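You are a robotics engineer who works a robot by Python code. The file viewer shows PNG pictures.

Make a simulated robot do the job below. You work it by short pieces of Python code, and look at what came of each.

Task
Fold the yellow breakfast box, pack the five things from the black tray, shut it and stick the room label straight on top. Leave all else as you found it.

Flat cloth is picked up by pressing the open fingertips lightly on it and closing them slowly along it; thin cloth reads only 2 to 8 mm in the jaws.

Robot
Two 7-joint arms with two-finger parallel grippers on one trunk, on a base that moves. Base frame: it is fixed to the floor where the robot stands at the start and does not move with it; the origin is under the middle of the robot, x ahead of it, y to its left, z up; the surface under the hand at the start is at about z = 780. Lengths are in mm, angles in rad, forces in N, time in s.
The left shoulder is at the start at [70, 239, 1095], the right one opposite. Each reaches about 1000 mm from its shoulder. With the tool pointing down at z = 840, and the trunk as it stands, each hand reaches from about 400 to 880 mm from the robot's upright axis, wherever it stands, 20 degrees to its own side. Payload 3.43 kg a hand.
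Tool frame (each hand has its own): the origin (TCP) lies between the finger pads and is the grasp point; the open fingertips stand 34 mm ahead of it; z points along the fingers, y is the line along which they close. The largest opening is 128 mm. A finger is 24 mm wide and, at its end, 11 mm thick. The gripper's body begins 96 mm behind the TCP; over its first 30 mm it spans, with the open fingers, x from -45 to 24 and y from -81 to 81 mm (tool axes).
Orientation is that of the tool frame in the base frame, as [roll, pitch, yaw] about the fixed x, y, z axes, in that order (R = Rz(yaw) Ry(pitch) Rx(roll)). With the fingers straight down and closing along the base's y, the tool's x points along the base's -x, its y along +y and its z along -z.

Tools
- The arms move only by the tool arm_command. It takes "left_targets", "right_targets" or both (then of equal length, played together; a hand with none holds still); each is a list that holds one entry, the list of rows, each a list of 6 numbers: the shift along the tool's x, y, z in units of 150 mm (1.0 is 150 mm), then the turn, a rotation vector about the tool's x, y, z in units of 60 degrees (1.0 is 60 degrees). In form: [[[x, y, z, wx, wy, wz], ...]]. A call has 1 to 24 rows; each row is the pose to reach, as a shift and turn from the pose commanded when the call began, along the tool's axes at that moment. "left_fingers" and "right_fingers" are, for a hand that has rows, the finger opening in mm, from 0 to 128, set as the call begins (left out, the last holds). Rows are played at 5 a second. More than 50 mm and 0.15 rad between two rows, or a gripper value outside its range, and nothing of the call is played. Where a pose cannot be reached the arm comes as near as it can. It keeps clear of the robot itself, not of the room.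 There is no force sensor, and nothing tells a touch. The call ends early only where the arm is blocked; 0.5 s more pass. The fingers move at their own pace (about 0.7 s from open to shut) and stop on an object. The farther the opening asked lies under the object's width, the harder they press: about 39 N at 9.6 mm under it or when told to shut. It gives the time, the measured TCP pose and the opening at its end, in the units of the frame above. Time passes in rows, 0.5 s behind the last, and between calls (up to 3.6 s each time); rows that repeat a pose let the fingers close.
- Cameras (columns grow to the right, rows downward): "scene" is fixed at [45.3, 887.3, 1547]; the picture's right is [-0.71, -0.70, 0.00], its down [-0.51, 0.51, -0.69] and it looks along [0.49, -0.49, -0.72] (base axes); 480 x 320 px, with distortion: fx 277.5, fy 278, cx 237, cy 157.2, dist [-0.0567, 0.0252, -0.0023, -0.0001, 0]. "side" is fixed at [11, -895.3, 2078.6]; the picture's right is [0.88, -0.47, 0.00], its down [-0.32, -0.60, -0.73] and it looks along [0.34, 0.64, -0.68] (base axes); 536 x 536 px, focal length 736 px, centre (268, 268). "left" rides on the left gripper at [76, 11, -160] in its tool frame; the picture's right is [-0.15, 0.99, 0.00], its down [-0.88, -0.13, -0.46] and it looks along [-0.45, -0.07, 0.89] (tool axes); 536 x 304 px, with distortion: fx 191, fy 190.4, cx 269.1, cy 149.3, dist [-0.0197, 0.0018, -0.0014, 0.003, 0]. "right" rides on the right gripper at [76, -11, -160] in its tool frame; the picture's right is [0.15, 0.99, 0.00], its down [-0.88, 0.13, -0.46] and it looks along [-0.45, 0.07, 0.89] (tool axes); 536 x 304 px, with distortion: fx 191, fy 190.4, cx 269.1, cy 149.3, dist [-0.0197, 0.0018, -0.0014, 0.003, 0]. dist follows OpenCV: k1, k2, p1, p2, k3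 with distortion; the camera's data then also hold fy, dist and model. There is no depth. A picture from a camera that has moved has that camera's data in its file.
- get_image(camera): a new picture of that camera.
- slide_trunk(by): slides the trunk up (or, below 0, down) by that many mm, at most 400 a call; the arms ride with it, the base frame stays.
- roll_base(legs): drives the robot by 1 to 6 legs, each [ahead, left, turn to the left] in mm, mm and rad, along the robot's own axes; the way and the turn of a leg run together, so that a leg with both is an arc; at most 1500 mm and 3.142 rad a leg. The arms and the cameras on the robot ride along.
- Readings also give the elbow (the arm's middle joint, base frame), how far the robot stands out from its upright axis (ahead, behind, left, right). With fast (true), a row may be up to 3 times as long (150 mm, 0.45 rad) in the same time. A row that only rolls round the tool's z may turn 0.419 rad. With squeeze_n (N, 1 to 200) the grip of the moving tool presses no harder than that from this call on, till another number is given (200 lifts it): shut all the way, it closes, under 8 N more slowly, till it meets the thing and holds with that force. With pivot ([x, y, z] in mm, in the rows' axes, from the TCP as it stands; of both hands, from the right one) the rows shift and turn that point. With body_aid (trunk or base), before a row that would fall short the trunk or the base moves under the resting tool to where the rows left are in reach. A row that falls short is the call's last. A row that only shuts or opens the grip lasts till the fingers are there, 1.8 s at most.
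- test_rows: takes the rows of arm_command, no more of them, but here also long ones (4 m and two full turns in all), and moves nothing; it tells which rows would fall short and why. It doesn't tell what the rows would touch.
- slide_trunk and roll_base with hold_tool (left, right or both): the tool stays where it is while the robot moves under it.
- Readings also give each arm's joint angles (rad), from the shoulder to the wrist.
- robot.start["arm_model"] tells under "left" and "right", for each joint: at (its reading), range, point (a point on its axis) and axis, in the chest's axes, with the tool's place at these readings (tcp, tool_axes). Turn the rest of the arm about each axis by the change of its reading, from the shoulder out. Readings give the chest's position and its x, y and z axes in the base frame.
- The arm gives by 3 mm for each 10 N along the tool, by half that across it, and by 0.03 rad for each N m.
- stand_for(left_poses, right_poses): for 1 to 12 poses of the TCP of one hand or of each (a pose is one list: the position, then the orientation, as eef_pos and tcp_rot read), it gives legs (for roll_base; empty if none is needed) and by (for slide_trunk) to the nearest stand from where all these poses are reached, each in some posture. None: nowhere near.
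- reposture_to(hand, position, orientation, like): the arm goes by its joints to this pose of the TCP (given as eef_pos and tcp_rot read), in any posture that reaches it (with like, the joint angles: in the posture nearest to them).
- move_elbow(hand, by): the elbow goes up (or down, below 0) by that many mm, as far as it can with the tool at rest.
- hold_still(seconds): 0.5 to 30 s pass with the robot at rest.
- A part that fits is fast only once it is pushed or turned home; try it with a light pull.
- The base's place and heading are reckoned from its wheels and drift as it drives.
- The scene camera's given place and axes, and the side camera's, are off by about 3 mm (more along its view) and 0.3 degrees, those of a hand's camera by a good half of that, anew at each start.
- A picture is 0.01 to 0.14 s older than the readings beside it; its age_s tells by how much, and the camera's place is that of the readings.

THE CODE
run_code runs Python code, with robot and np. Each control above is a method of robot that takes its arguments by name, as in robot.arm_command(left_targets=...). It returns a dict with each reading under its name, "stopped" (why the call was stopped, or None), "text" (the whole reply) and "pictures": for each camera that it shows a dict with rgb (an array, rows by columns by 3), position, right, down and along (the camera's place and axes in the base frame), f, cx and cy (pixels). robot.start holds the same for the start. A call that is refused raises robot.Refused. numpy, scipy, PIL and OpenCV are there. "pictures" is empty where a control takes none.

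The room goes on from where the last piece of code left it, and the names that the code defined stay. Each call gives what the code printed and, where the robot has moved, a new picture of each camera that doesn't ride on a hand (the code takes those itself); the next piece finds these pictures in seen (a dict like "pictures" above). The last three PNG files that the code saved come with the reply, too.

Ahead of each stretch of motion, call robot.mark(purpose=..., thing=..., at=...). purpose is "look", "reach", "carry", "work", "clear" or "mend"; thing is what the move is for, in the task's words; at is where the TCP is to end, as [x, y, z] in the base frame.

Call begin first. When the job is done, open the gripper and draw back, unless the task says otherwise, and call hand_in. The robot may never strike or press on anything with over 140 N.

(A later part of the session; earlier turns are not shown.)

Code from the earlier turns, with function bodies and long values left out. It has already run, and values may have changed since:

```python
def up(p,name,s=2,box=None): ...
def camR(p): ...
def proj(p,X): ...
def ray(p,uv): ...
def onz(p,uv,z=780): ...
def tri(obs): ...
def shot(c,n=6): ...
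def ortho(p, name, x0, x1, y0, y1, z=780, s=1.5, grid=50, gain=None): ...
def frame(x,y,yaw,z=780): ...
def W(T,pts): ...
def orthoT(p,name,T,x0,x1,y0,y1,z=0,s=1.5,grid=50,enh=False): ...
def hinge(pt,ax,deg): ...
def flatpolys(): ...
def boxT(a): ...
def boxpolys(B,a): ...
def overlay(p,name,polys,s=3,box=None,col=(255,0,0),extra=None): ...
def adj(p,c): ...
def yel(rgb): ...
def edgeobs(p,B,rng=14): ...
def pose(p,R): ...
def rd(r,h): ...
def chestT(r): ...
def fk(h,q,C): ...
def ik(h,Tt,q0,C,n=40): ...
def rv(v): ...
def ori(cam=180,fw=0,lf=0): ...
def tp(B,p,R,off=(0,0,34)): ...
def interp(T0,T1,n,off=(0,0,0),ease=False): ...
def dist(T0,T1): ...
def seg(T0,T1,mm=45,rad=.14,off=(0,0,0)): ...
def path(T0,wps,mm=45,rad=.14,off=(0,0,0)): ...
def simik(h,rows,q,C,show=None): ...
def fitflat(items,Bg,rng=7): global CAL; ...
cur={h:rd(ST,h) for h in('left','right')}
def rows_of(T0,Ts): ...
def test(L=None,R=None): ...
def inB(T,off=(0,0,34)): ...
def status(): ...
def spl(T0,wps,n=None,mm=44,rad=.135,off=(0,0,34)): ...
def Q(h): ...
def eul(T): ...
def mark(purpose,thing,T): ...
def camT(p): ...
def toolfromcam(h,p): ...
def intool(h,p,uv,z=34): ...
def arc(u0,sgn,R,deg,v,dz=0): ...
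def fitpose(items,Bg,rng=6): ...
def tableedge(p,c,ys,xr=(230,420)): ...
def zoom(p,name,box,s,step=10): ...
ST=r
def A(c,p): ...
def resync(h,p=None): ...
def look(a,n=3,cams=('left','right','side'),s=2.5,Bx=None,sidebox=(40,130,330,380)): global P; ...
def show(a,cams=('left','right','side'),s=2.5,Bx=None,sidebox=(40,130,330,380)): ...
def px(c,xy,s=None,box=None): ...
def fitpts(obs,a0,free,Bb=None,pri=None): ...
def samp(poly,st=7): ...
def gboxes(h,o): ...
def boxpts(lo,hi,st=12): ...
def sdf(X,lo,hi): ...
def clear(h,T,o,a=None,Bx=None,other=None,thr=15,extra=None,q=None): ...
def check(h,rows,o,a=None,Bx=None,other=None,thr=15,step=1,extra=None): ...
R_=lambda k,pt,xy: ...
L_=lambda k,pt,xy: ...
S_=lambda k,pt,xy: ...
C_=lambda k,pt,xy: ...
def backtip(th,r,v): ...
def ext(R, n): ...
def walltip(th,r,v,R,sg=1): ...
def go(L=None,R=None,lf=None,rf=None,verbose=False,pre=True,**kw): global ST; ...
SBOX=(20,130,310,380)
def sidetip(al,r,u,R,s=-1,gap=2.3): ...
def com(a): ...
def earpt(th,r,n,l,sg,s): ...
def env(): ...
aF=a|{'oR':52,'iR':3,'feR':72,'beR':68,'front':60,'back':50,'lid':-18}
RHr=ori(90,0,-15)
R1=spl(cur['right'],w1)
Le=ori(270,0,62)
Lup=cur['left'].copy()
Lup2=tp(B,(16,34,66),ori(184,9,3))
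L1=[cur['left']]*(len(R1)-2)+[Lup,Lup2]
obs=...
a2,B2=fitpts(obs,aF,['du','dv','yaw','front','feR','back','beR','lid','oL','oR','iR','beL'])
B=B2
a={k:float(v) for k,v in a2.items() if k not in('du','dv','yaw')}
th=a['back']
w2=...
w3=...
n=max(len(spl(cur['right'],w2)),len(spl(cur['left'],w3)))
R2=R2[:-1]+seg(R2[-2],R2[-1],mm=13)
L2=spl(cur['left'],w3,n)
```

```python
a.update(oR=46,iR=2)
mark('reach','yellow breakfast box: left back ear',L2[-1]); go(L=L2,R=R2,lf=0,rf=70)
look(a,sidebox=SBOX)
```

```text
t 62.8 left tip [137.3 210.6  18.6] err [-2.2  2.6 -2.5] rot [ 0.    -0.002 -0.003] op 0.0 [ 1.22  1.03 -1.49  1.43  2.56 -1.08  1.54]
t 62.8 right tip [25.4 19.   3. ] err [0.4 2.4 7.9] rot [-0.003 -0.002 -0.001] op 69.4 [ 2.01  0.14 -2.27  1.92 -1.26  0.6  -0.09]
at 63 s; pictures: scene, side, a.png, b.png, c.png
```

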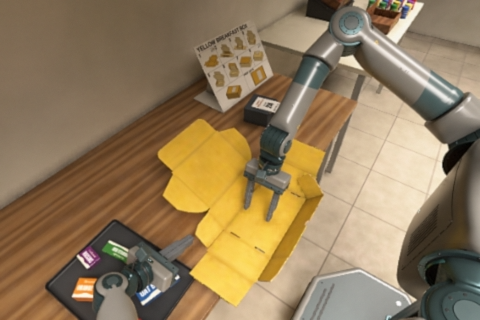

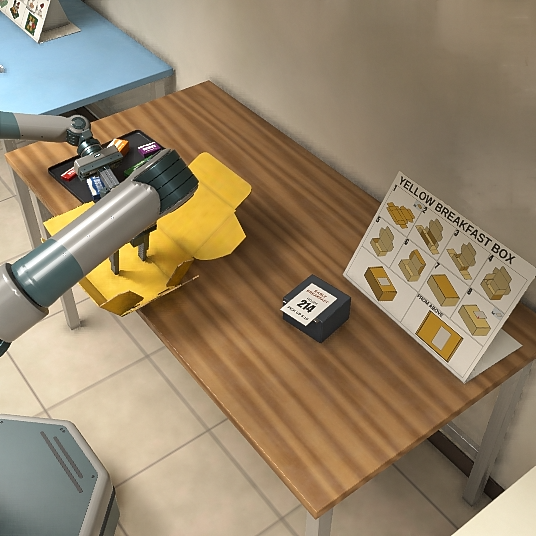

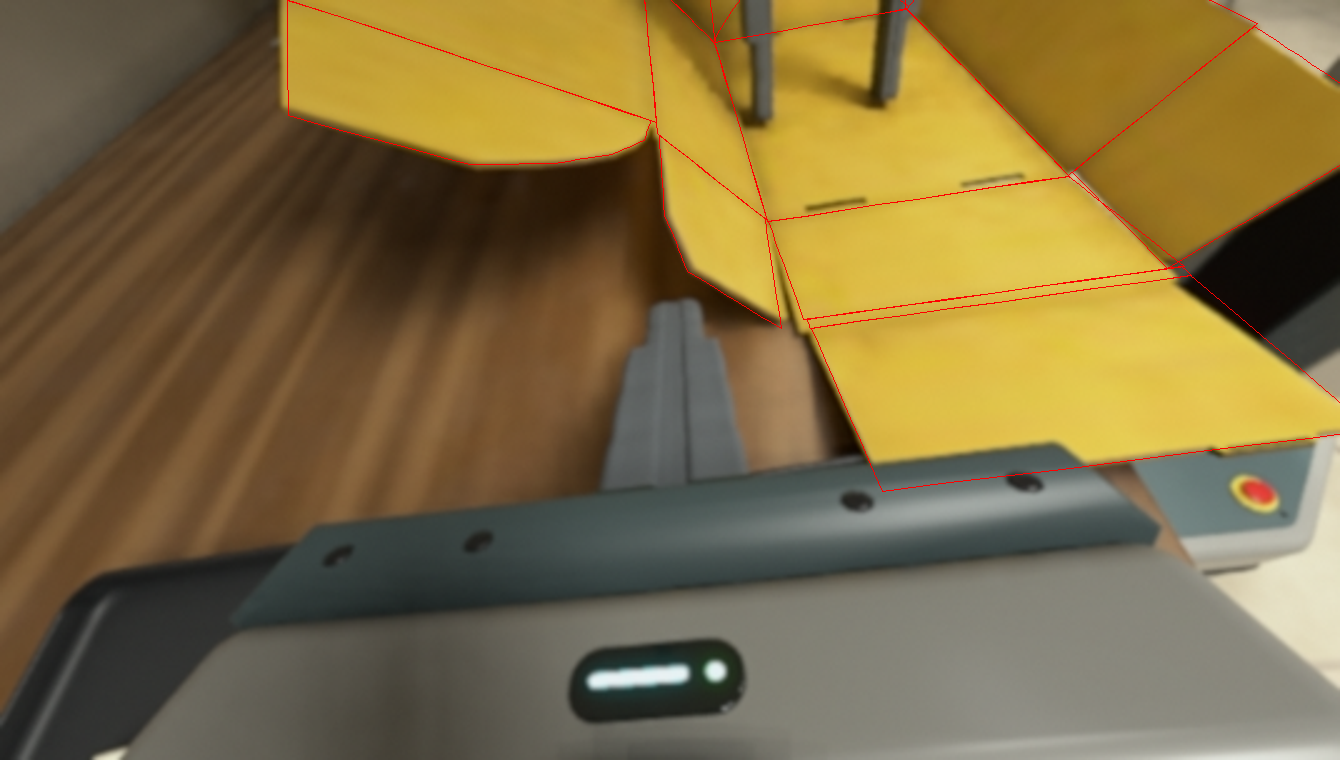

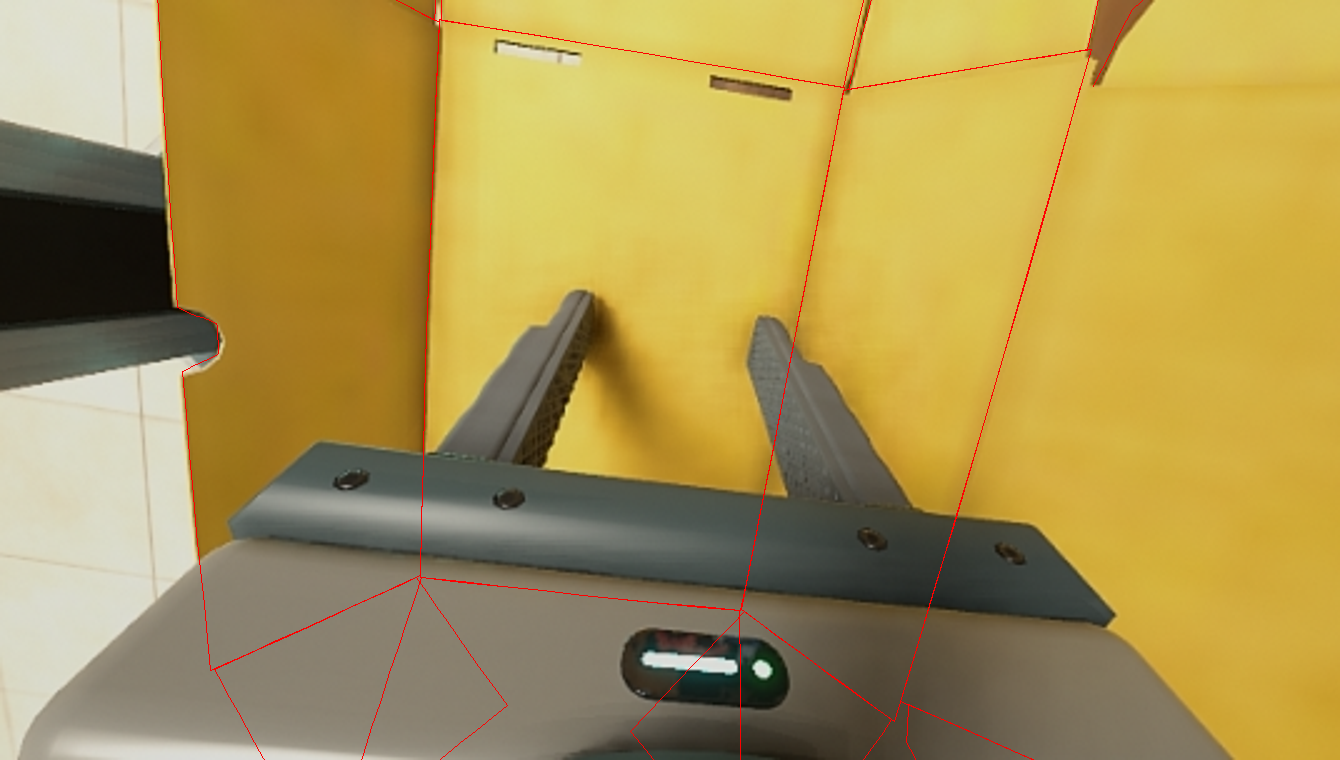

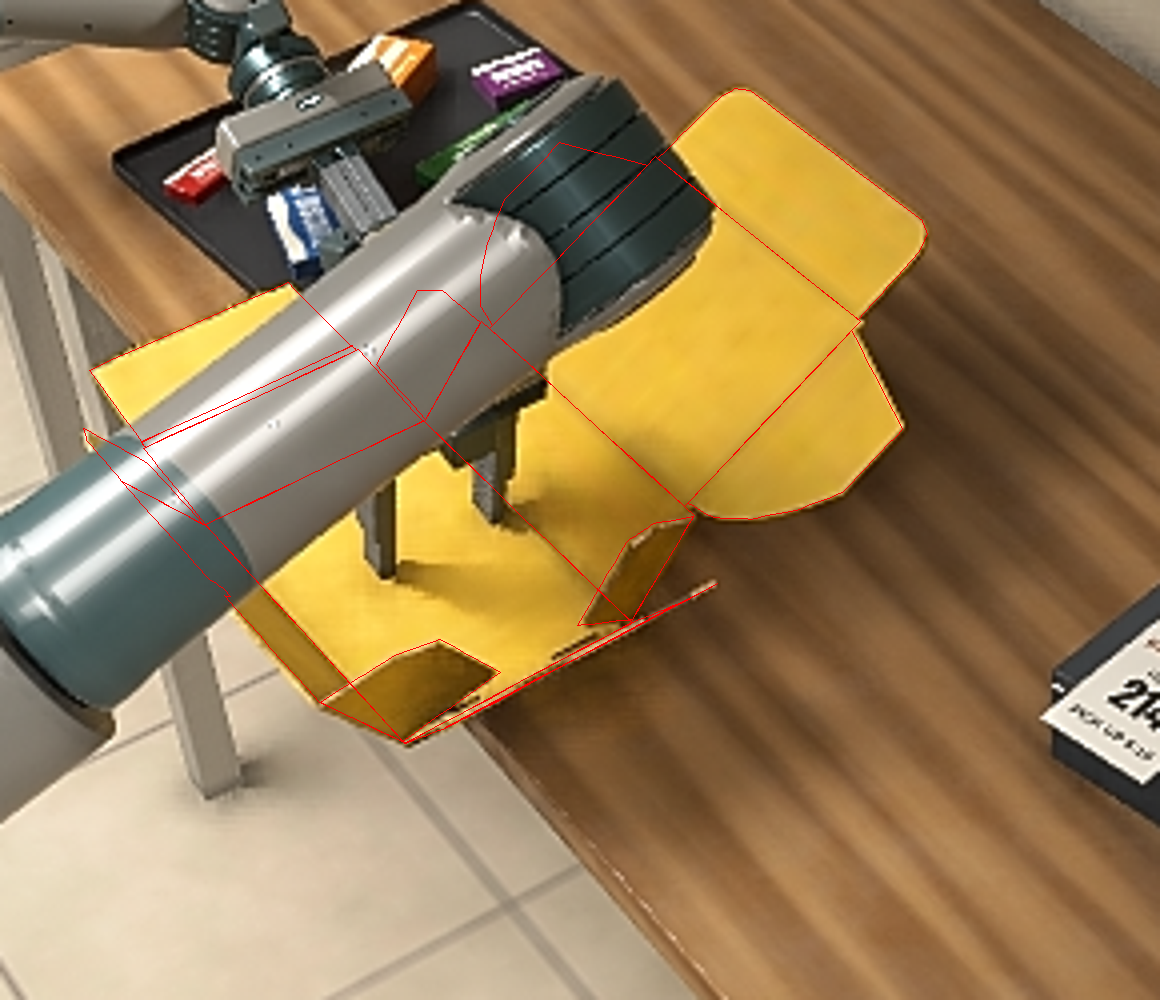

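```python
wp=[tp(B,earpt(th_,*p,1,1),Le) for th_,p in[(48.4,(54,-27,60)),(49,(52,-5,54)),(51,(50,22,47)),(53,(45,43,27)),(52,(42,52,0)),(50,(43,51,-32))]]
rows=spl(cur['left'],wp,mm=24)
check('left',rows,0,a|{'beL':175},other=(cur['right'],70),thr=12)
mark('work','yellow breakfast box: left back ear',rows[-1]); go(L=rows)
look(a|{'beL':132},cams=('left','right','scene'))
```

```text
0 [139. 187.  22.] 
1 [124. 179.  33.] 
2 [108. 175.  45.] 
3 [ 91. 168.  55.] 
4 [ 76. 153.  61.] 
5 [ 68. 134.  64.] 
6 [ 67. 113.  65.] 
7 [71. 92. 66.] 
t 65.6 left tip [69.4 93.8 67. ] err [-1.2  1.8  1.3] rot [-0.002 -0.002 -0.001] op 0.0 [ 1.34  1.05 -1.58  1.87  2.42 -0.74  1.87]
t 65.6 right tip [25.4 19.   3. ] err [0.4 2.4 7.9] rot [-0.003 -0.002 -0.001] op 69.4 [ 2.01  0.14 -2.27  1.92 -1.25  0.61 -0.1 ]
at 66 s; pictures: scene, side, a.png, b.png, c.png
```

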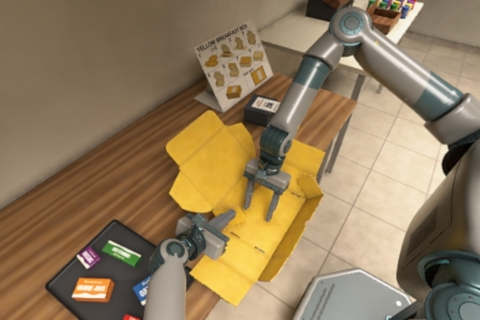

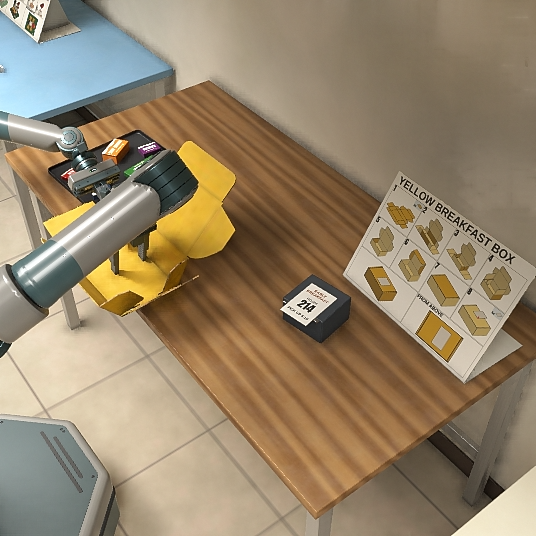

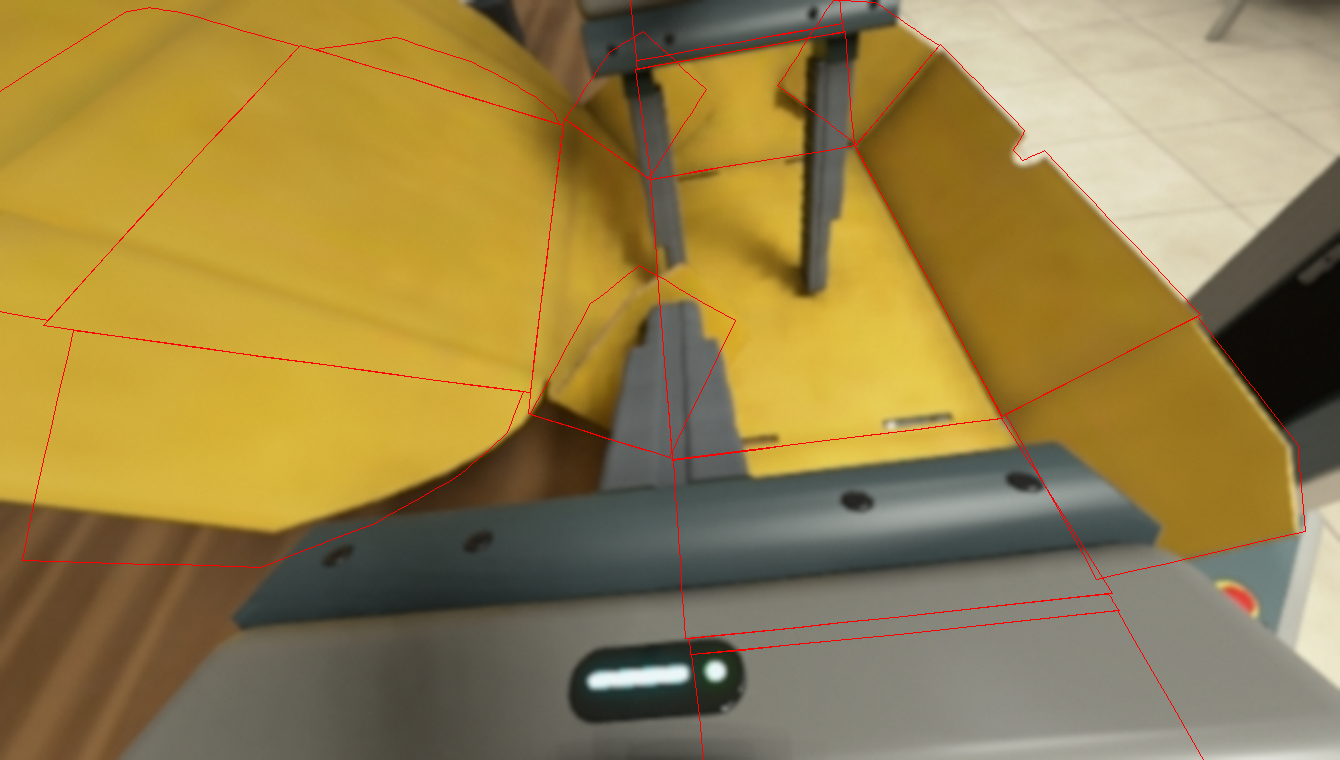

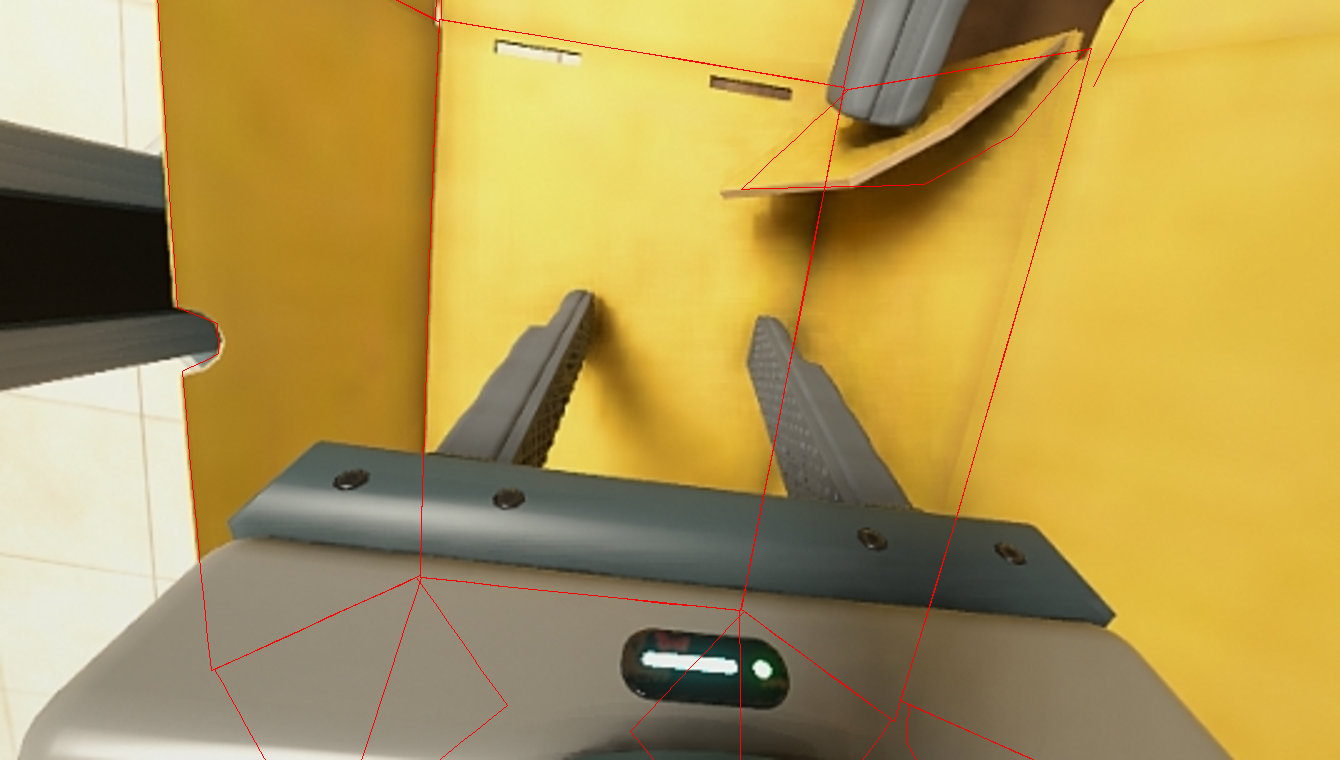

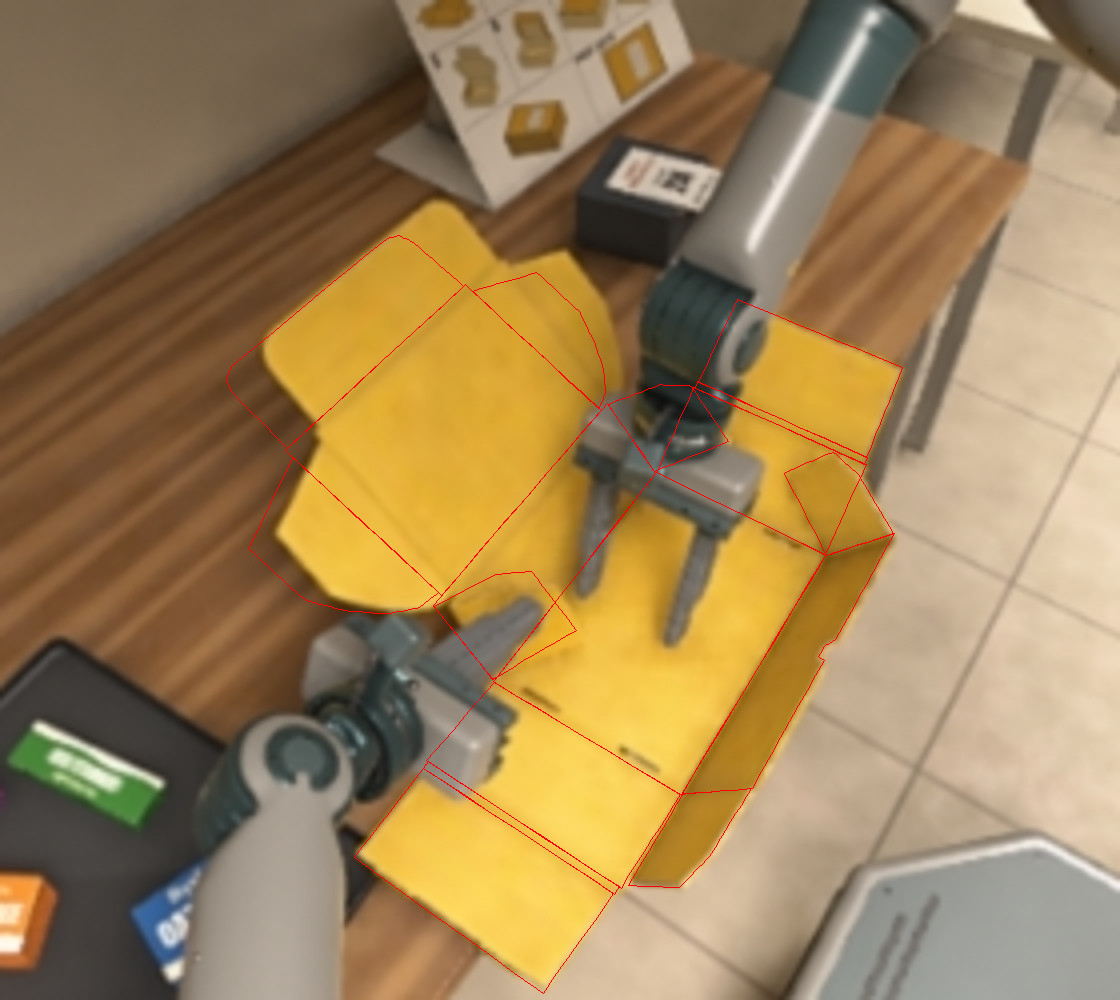

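```python
tf=a['front']
wp=[tp(B,(62,150,66),Le),tp(B,(20,205,64),Le),tp(B,(-60,226,56),Le),tp(B,(-122,226,44),Le),tp(B,earpt(tf,55,-29,80,-1,1),Le)]
rT=spl(cur['left'],wp)
wp=[tp(B,earpt(th_,*p,-1,1),Le) for th_,p in[(tf,(54,-27,60)),(tf,(52,-5,54)),(tf+3,(50,22,47)),(tf+6,(45,43,27)),(tf+6,(42,52,0)),(tf+5,(43,51,-32))]]
rE=spl(rT[-1],wp,mm=24)
check('left',rT,0,a|{'beL':70,'back':55},other=(cur['right'],70),thr=12);print()
check('left',rE,0,a|{'beL':70,'feL':175},other=(cur['right'],70),thr=12)
simik('left',rT+rE,Q('left'),chestT(ST)); test(L=rT+rE)
```

```text
0 [ 67. 130.  66.] f-/beL:-5 f+/beL:-4 F+/beL:3 F-/beL:5
1 [ 55. 167.  66.] f+/beL:10 f-/beL:12
2 [ 31. 197.  65.] 
3 [ -3. 215.  62.] 
4 [-40. 224.  58.] 
5 [-78. 226.  54.] 
6 [-116.  226.   46.] 
7 [-137.  204.   28.] f-/feL:12

0 [-133.  182.   30.] 
1 [-112.  177.   42.] 
2 [-92. 172.  53.] 
3 [-73. 159.  59.] 
4 [-61. 139.  61.] 
5 [-57. 116.  62.] 
6 [-60.  92.  63.] 
 left n 15 err 0.0 margin 0.23 [ 1.28  1.25 -1.62  2.26  2.23 -0.57  2.02] elbow [ -37. 1019. 1045.]
every row is in reach
at 66 s; pictures: scene, side
```

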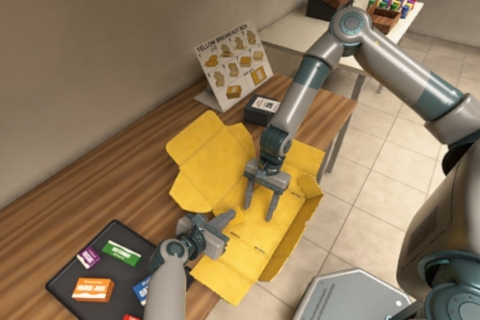

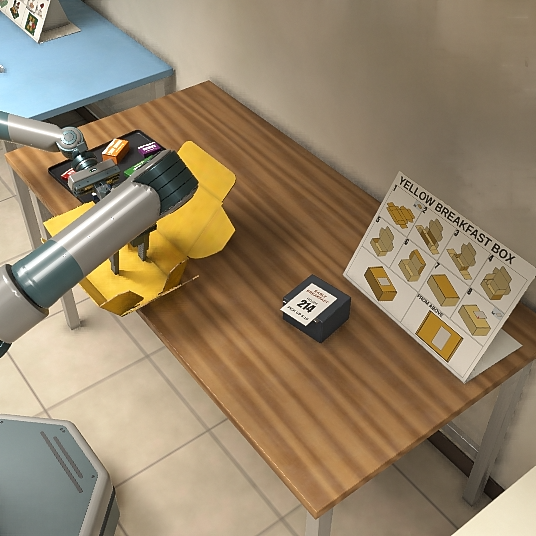

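```python
mark('work','yellow breakfast box: left front ear',rE[-1]); go(L=rT+rE)
a.update(beL=70,back=55)
look(a|{'feL':132,'front':60},cams=('left','right','scene'))
```

```text
t 69.1 left tip [-60.2  94.3  63.7] err [-0.6  2.3  0.8] rot [-0.002 -0.002 -0.003] op 0.0 [ 1.26  1.25 -1.6   2.26  2.23 -0.57  2.02]
t 69.1 right tip [25.4 19.   3. ] err [0.4 2.4 7.9] rot [-0.003 -0.002 -0.001] op 69.4 [ 2.01  0.14 -2.27  1.92 -1.25  0.6  -0.1 ]
at 69 s; pictures: scene, side, a.png, b.png, c.png
```

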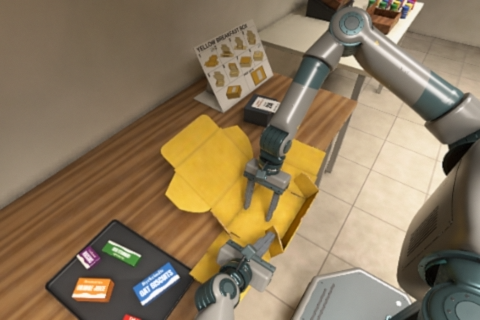

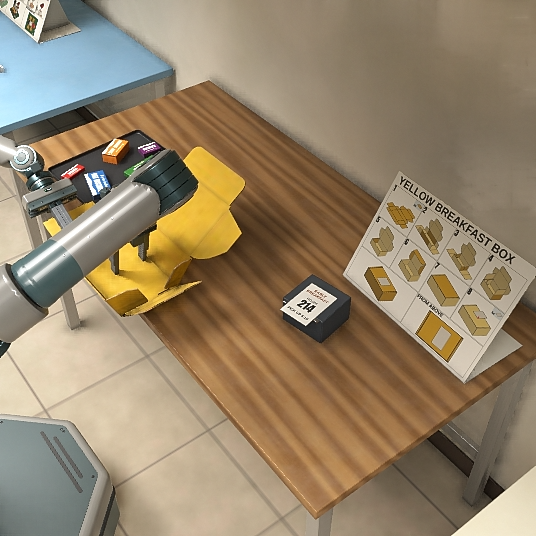

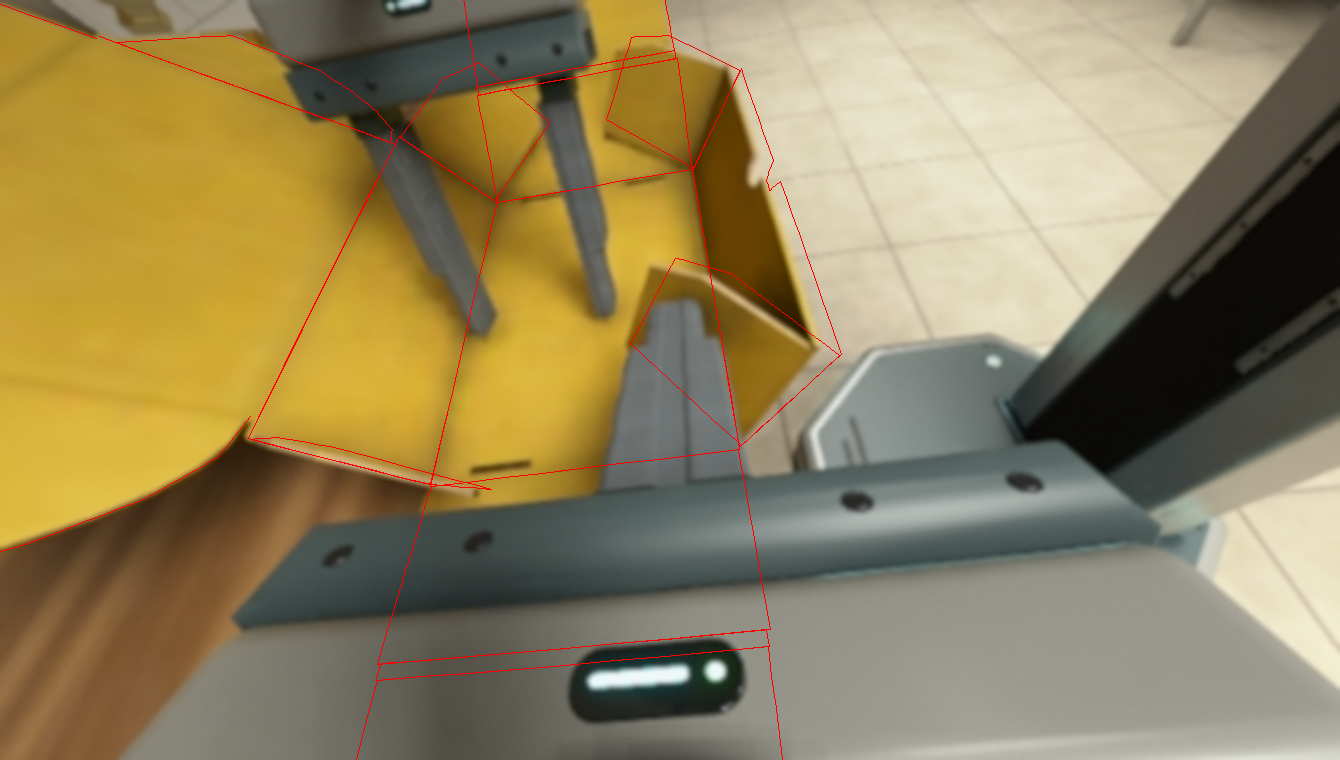

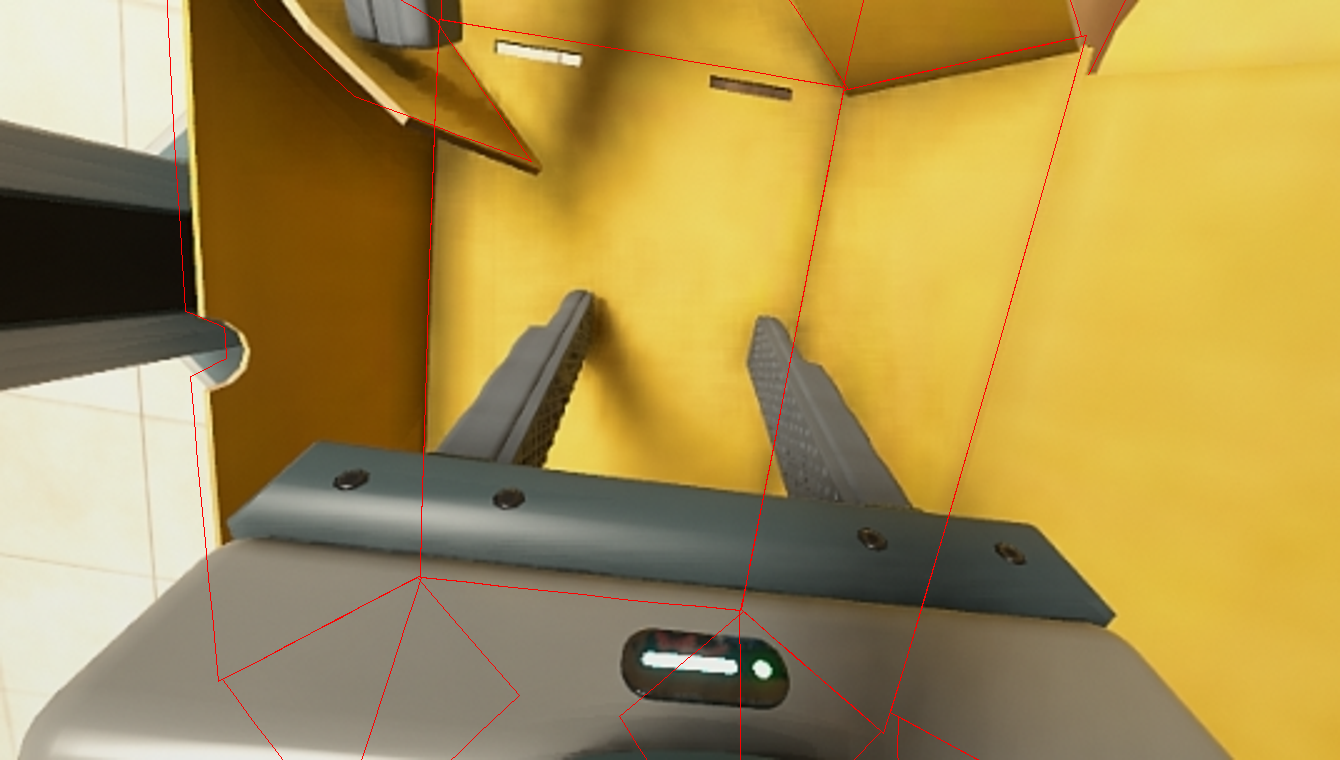

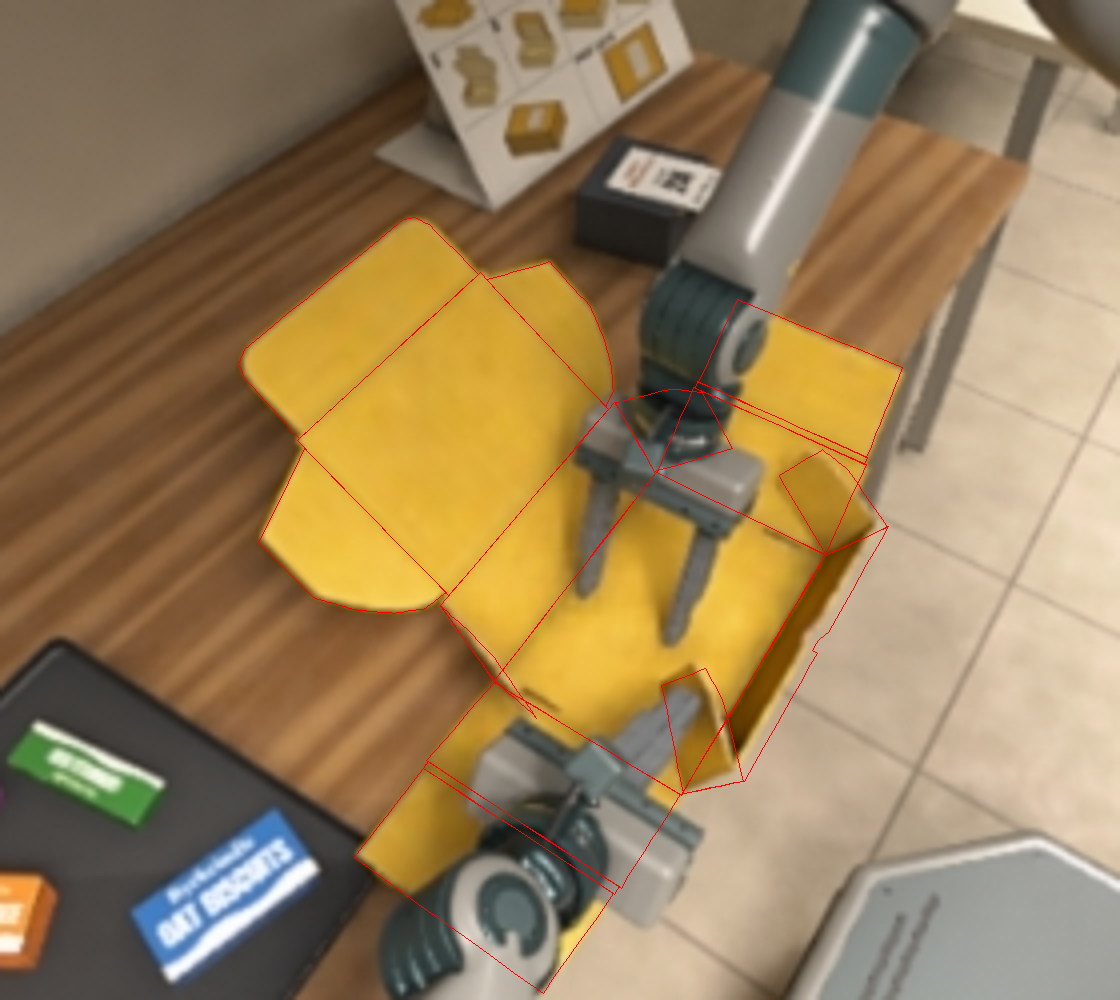

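```python
a.update(feL=70,front=62)
wp=[tp(B,p,Le) for p in[(-58,160,63),(-57,250,58),(-55,312,36),(-55,316,10),(-55,300,-1)]]
rT=spl(cur['left'],wp)
wp=[tp(B,p,Le) for p in[(-55,281,1),(-54,272,28),(-50,260,55),(-44,225,52),(-36,190,43),(-30,165,45),(-26,149,49),(-25,134,50),(-25,118,48)]]
rS=spl(rT[-1],wp,mm=20)
check('left',rT+rS[:3],0,a,other=(cur['right'],70),thr=14);print()
check('left',rS[3:],0,a|{'oL':130,'feL':150,'beL':150},other=(cur['right'],70),thr=14)
for al in(105,115,120,125): print(al,clear('right',rd(ST,'right'),70,a|{'oL':al,'iL':4,'feL':135,'beL':128},thr=20))
simik('left',rT+rS,Q('left'),chestT(ST)); test(L=rT+rS)
```

```text
0 [-59. 131.  63.] f-/feL:-5 f+/feL:-4 F-/feL:4 F+/feL:7
1 [-58. 170.  63.] 
2 [-57. 209.  61.] 
3 [-57. 247.  58.] 
4 [-56. 286.  51.] 
5 [-55. 314.  28.] 
6 [-55. 300.  -1.] f+/iL:9 f-/iL:9
7 [-55. 281.   1.] f+/iL:-2 f-/iL:-2
8 [-54. 275.  18.] f+/iL:-4 f-/iL:-4
9 [-53. 269.  36.] f+/iL:9 f-/iL:9

0 [-51. 263.  53.] 
1 [-47. 245.  54.] 
2 [-44. 227.  52.] 
3 [-40. 209.  47.] 
4 [-36. 191.  43.] 
5 [-32. 173.  44.] 
6 [-27. 155.  48.] 
7 [-25. 137.  50.] 
8 [-25. 118.  48.] 
105 [(1.0, 'f-', 'base'), (1.1, 'f+', 'base'), (2.2, 'f-', 'table'), (2.3, 'f+', 'table'), (11.4, 'f+', 'back')]
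115 [(1.0, 'f-', 'base'), (1.1, 'f+', 'base'), (2.2, 'f-', 'table'), (2.3, 'f+', 'table'), (11.4, 'f+', 'back')]
120 [(1.0, 'f-', 'base'), (1.1, 'f+', 'base'), (2.2, 'f-', 'table'), (2.3, 'f+', 'table'), (11.4, 'f+', 'back')]
125 [(1.0, 'f-', 'base'), (1.1, 'f+', 'base'), (2.2, 'f-', 'table'), (2.3, 'f+', 'table'), (11.4, 'f+', 'back'), (13.6, 'body', 'iL')]
 left n 19 err 0.0 margin 0.22 [ 1.2   1.23 -1.54  2.11  2.34 -0.67  1.87] elbow [ -35. 1017. 1035.]
every row is in reach
at 69 s; pictures: scene, side
```

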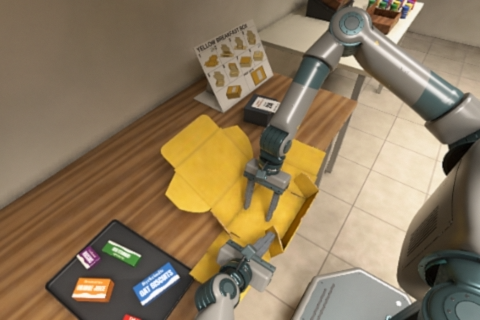

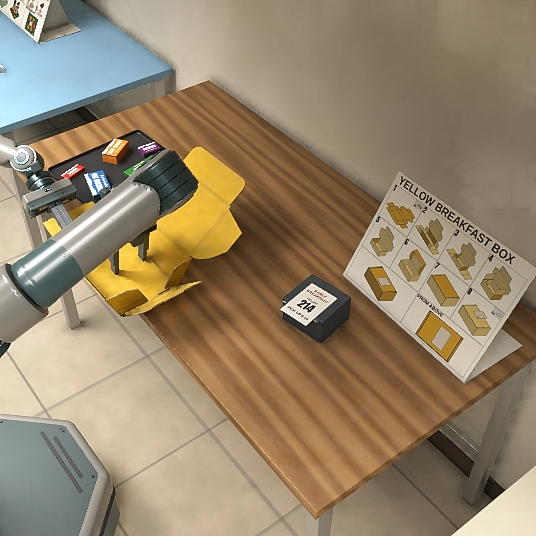

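```python
wp=[tp(B,p,Le) for p in[(-58,160,63),(-57,255,58),(-55,312,36),(-55,318,14),(-55,310,-1)]]
rT=spl(cur['left'],wp)
mark('reach','yellow breakfast box: left side wall',rT[-1]); go(L=rT)
look(a,cams=('left','side','scene'),sidebox=SBOX)
```

```text
t 71.3 left tip [-57.4 313.8  -3.5] err [-2.4  3.8 -2.5] rot [-0.005 -0.003 -0.006] op 0.0 [ 1.01  1.48 -1.5   1.8   2.65 -1.05  1.28]
t 71.3 right tip [25.4 19.   3. ] err [0.4 2.4 7.9] rot [-0.003 -0.002 -0.001] op 69.4 [ 2.01  0.14 -2.27  1.92 -1.25  0.6  -0.1 ]
at 71 s; pictures: scene, side, a.png, b.png, c.png
```

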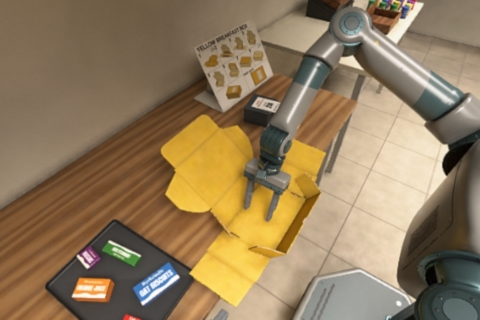

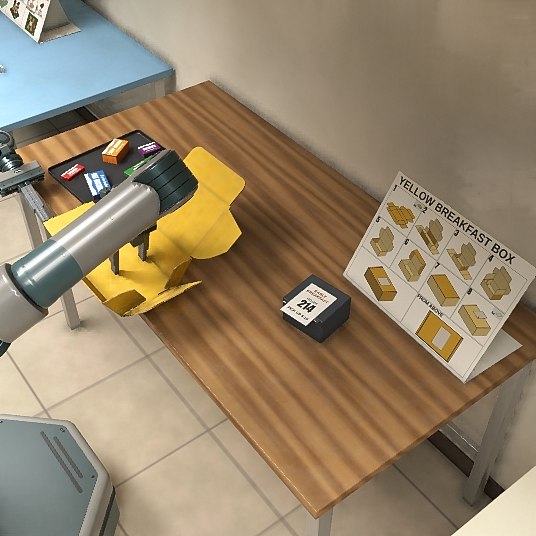

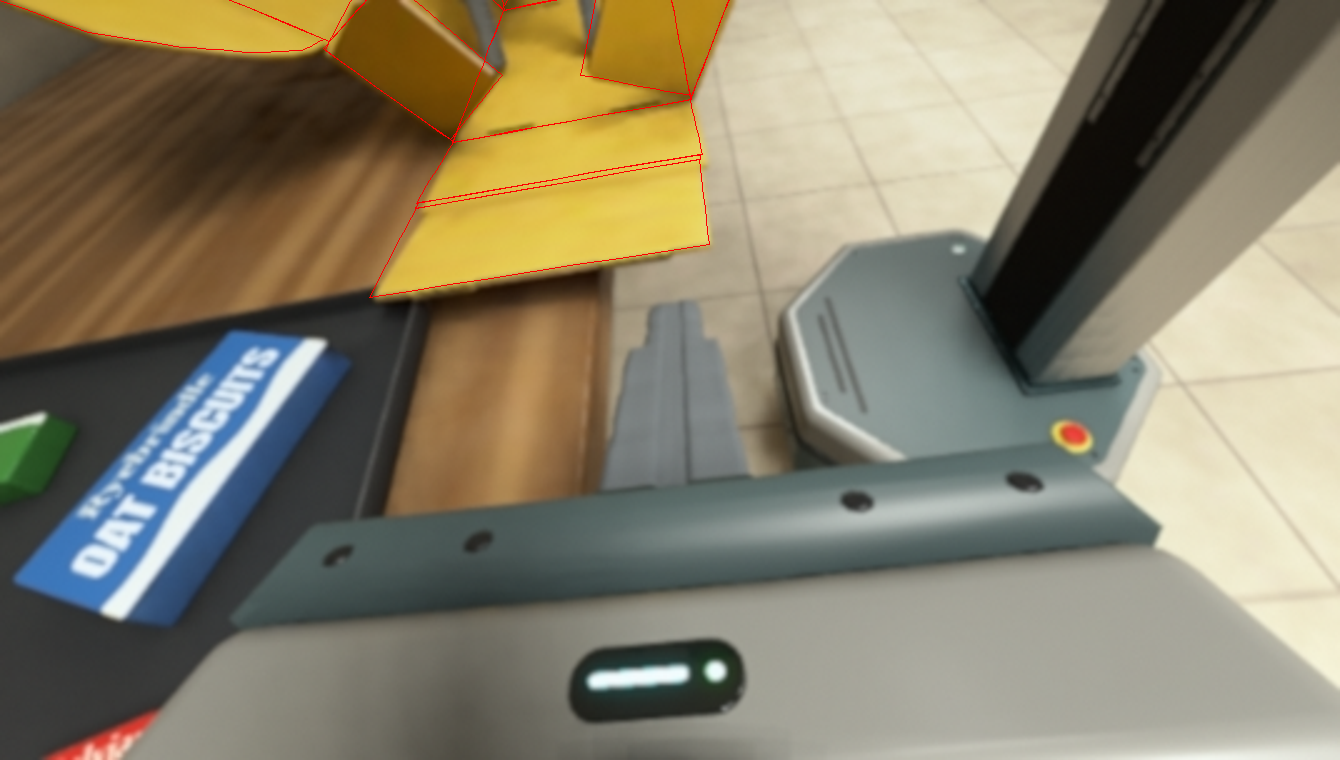

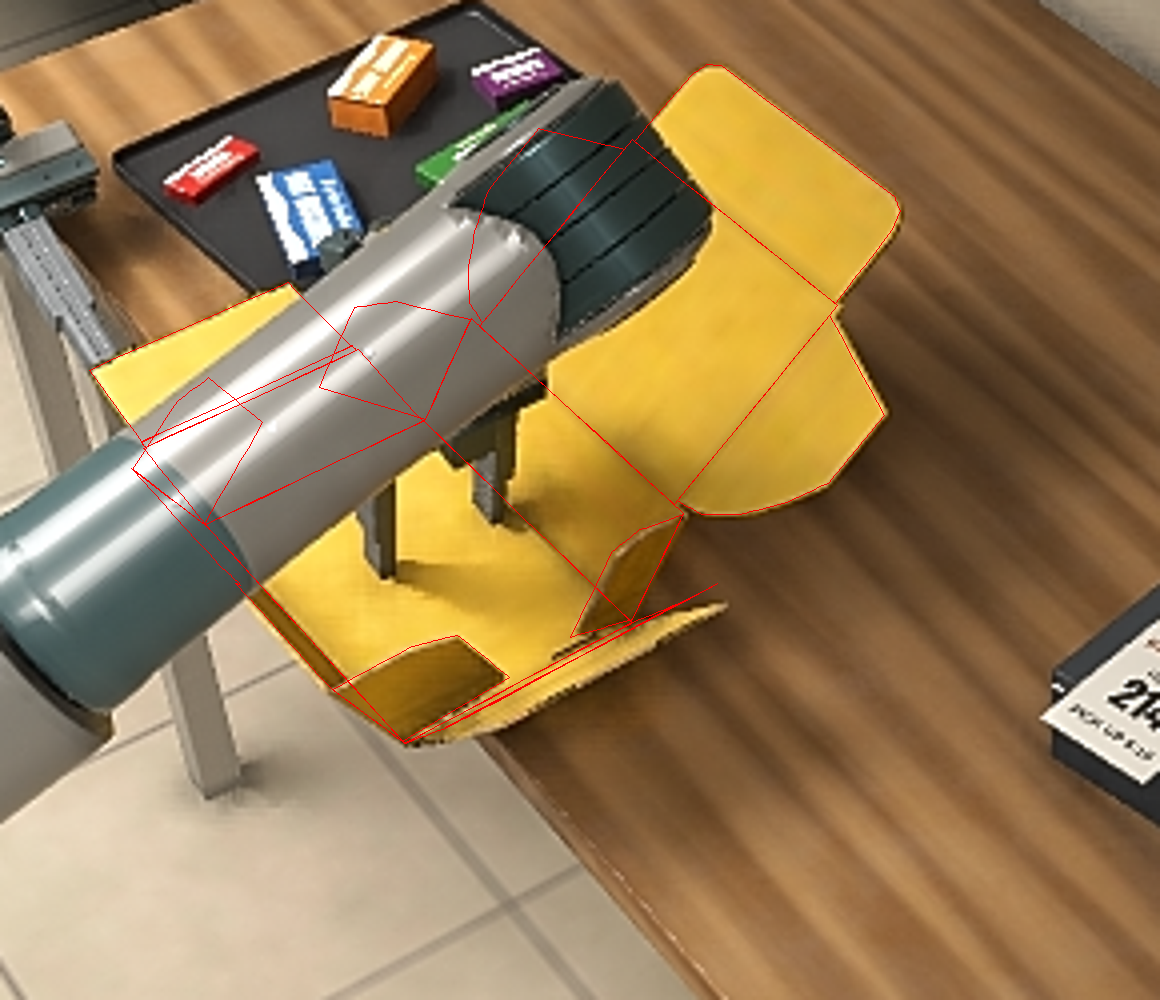

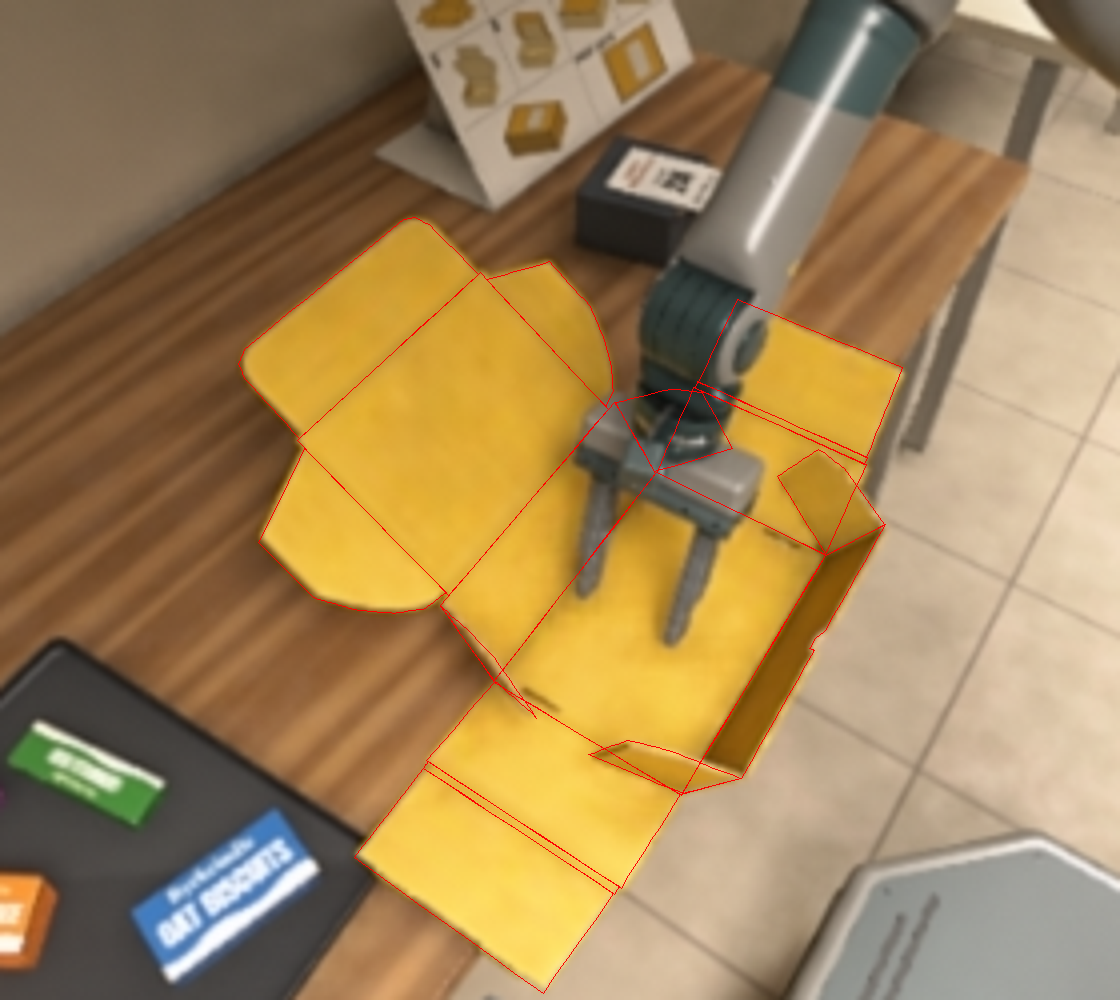

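```python
a.update(oR=40)
wp=[tp(B,p,Le) for p in[(-54,293,0),(-53,278,3),(-52,269,29),(-49,257,56),(-44,223,53),(-36,188,44),(-30,163,46),(-26,147,49),(-25,132,50),(-25,116,48)]]
rS=spl(cur['left'],wp,mm=19)
mark('work','yellow breakfast box: left side wall',rS[-1]); go(L=rS)
look(a|{'oL':105,'iL':3,'feL':125,'beL':118,'front':55,'back':48},cams=('left','right','scene'))
```

```text
t 74.5 left tip [-25.5 119.5  47.7] err [-0.5  3.5 -0.3] rot [-0.001 -0.004 -0.   ] op 0.0 [ 1.25  1.24 -1.6   2.12  2.35 -0.65  1.85]
t 74.5 right tip [25.4 18.8  3. ] err [0.4 2.2 7.9] rot [-0.006  0.001 -0.001] op 69.4 [ 2.01  0.14 -2.27  1.92 -1.25  0.61 -0.1 ]
at 75 s; pictures: scene, side, a.png, b.png, c.png
```

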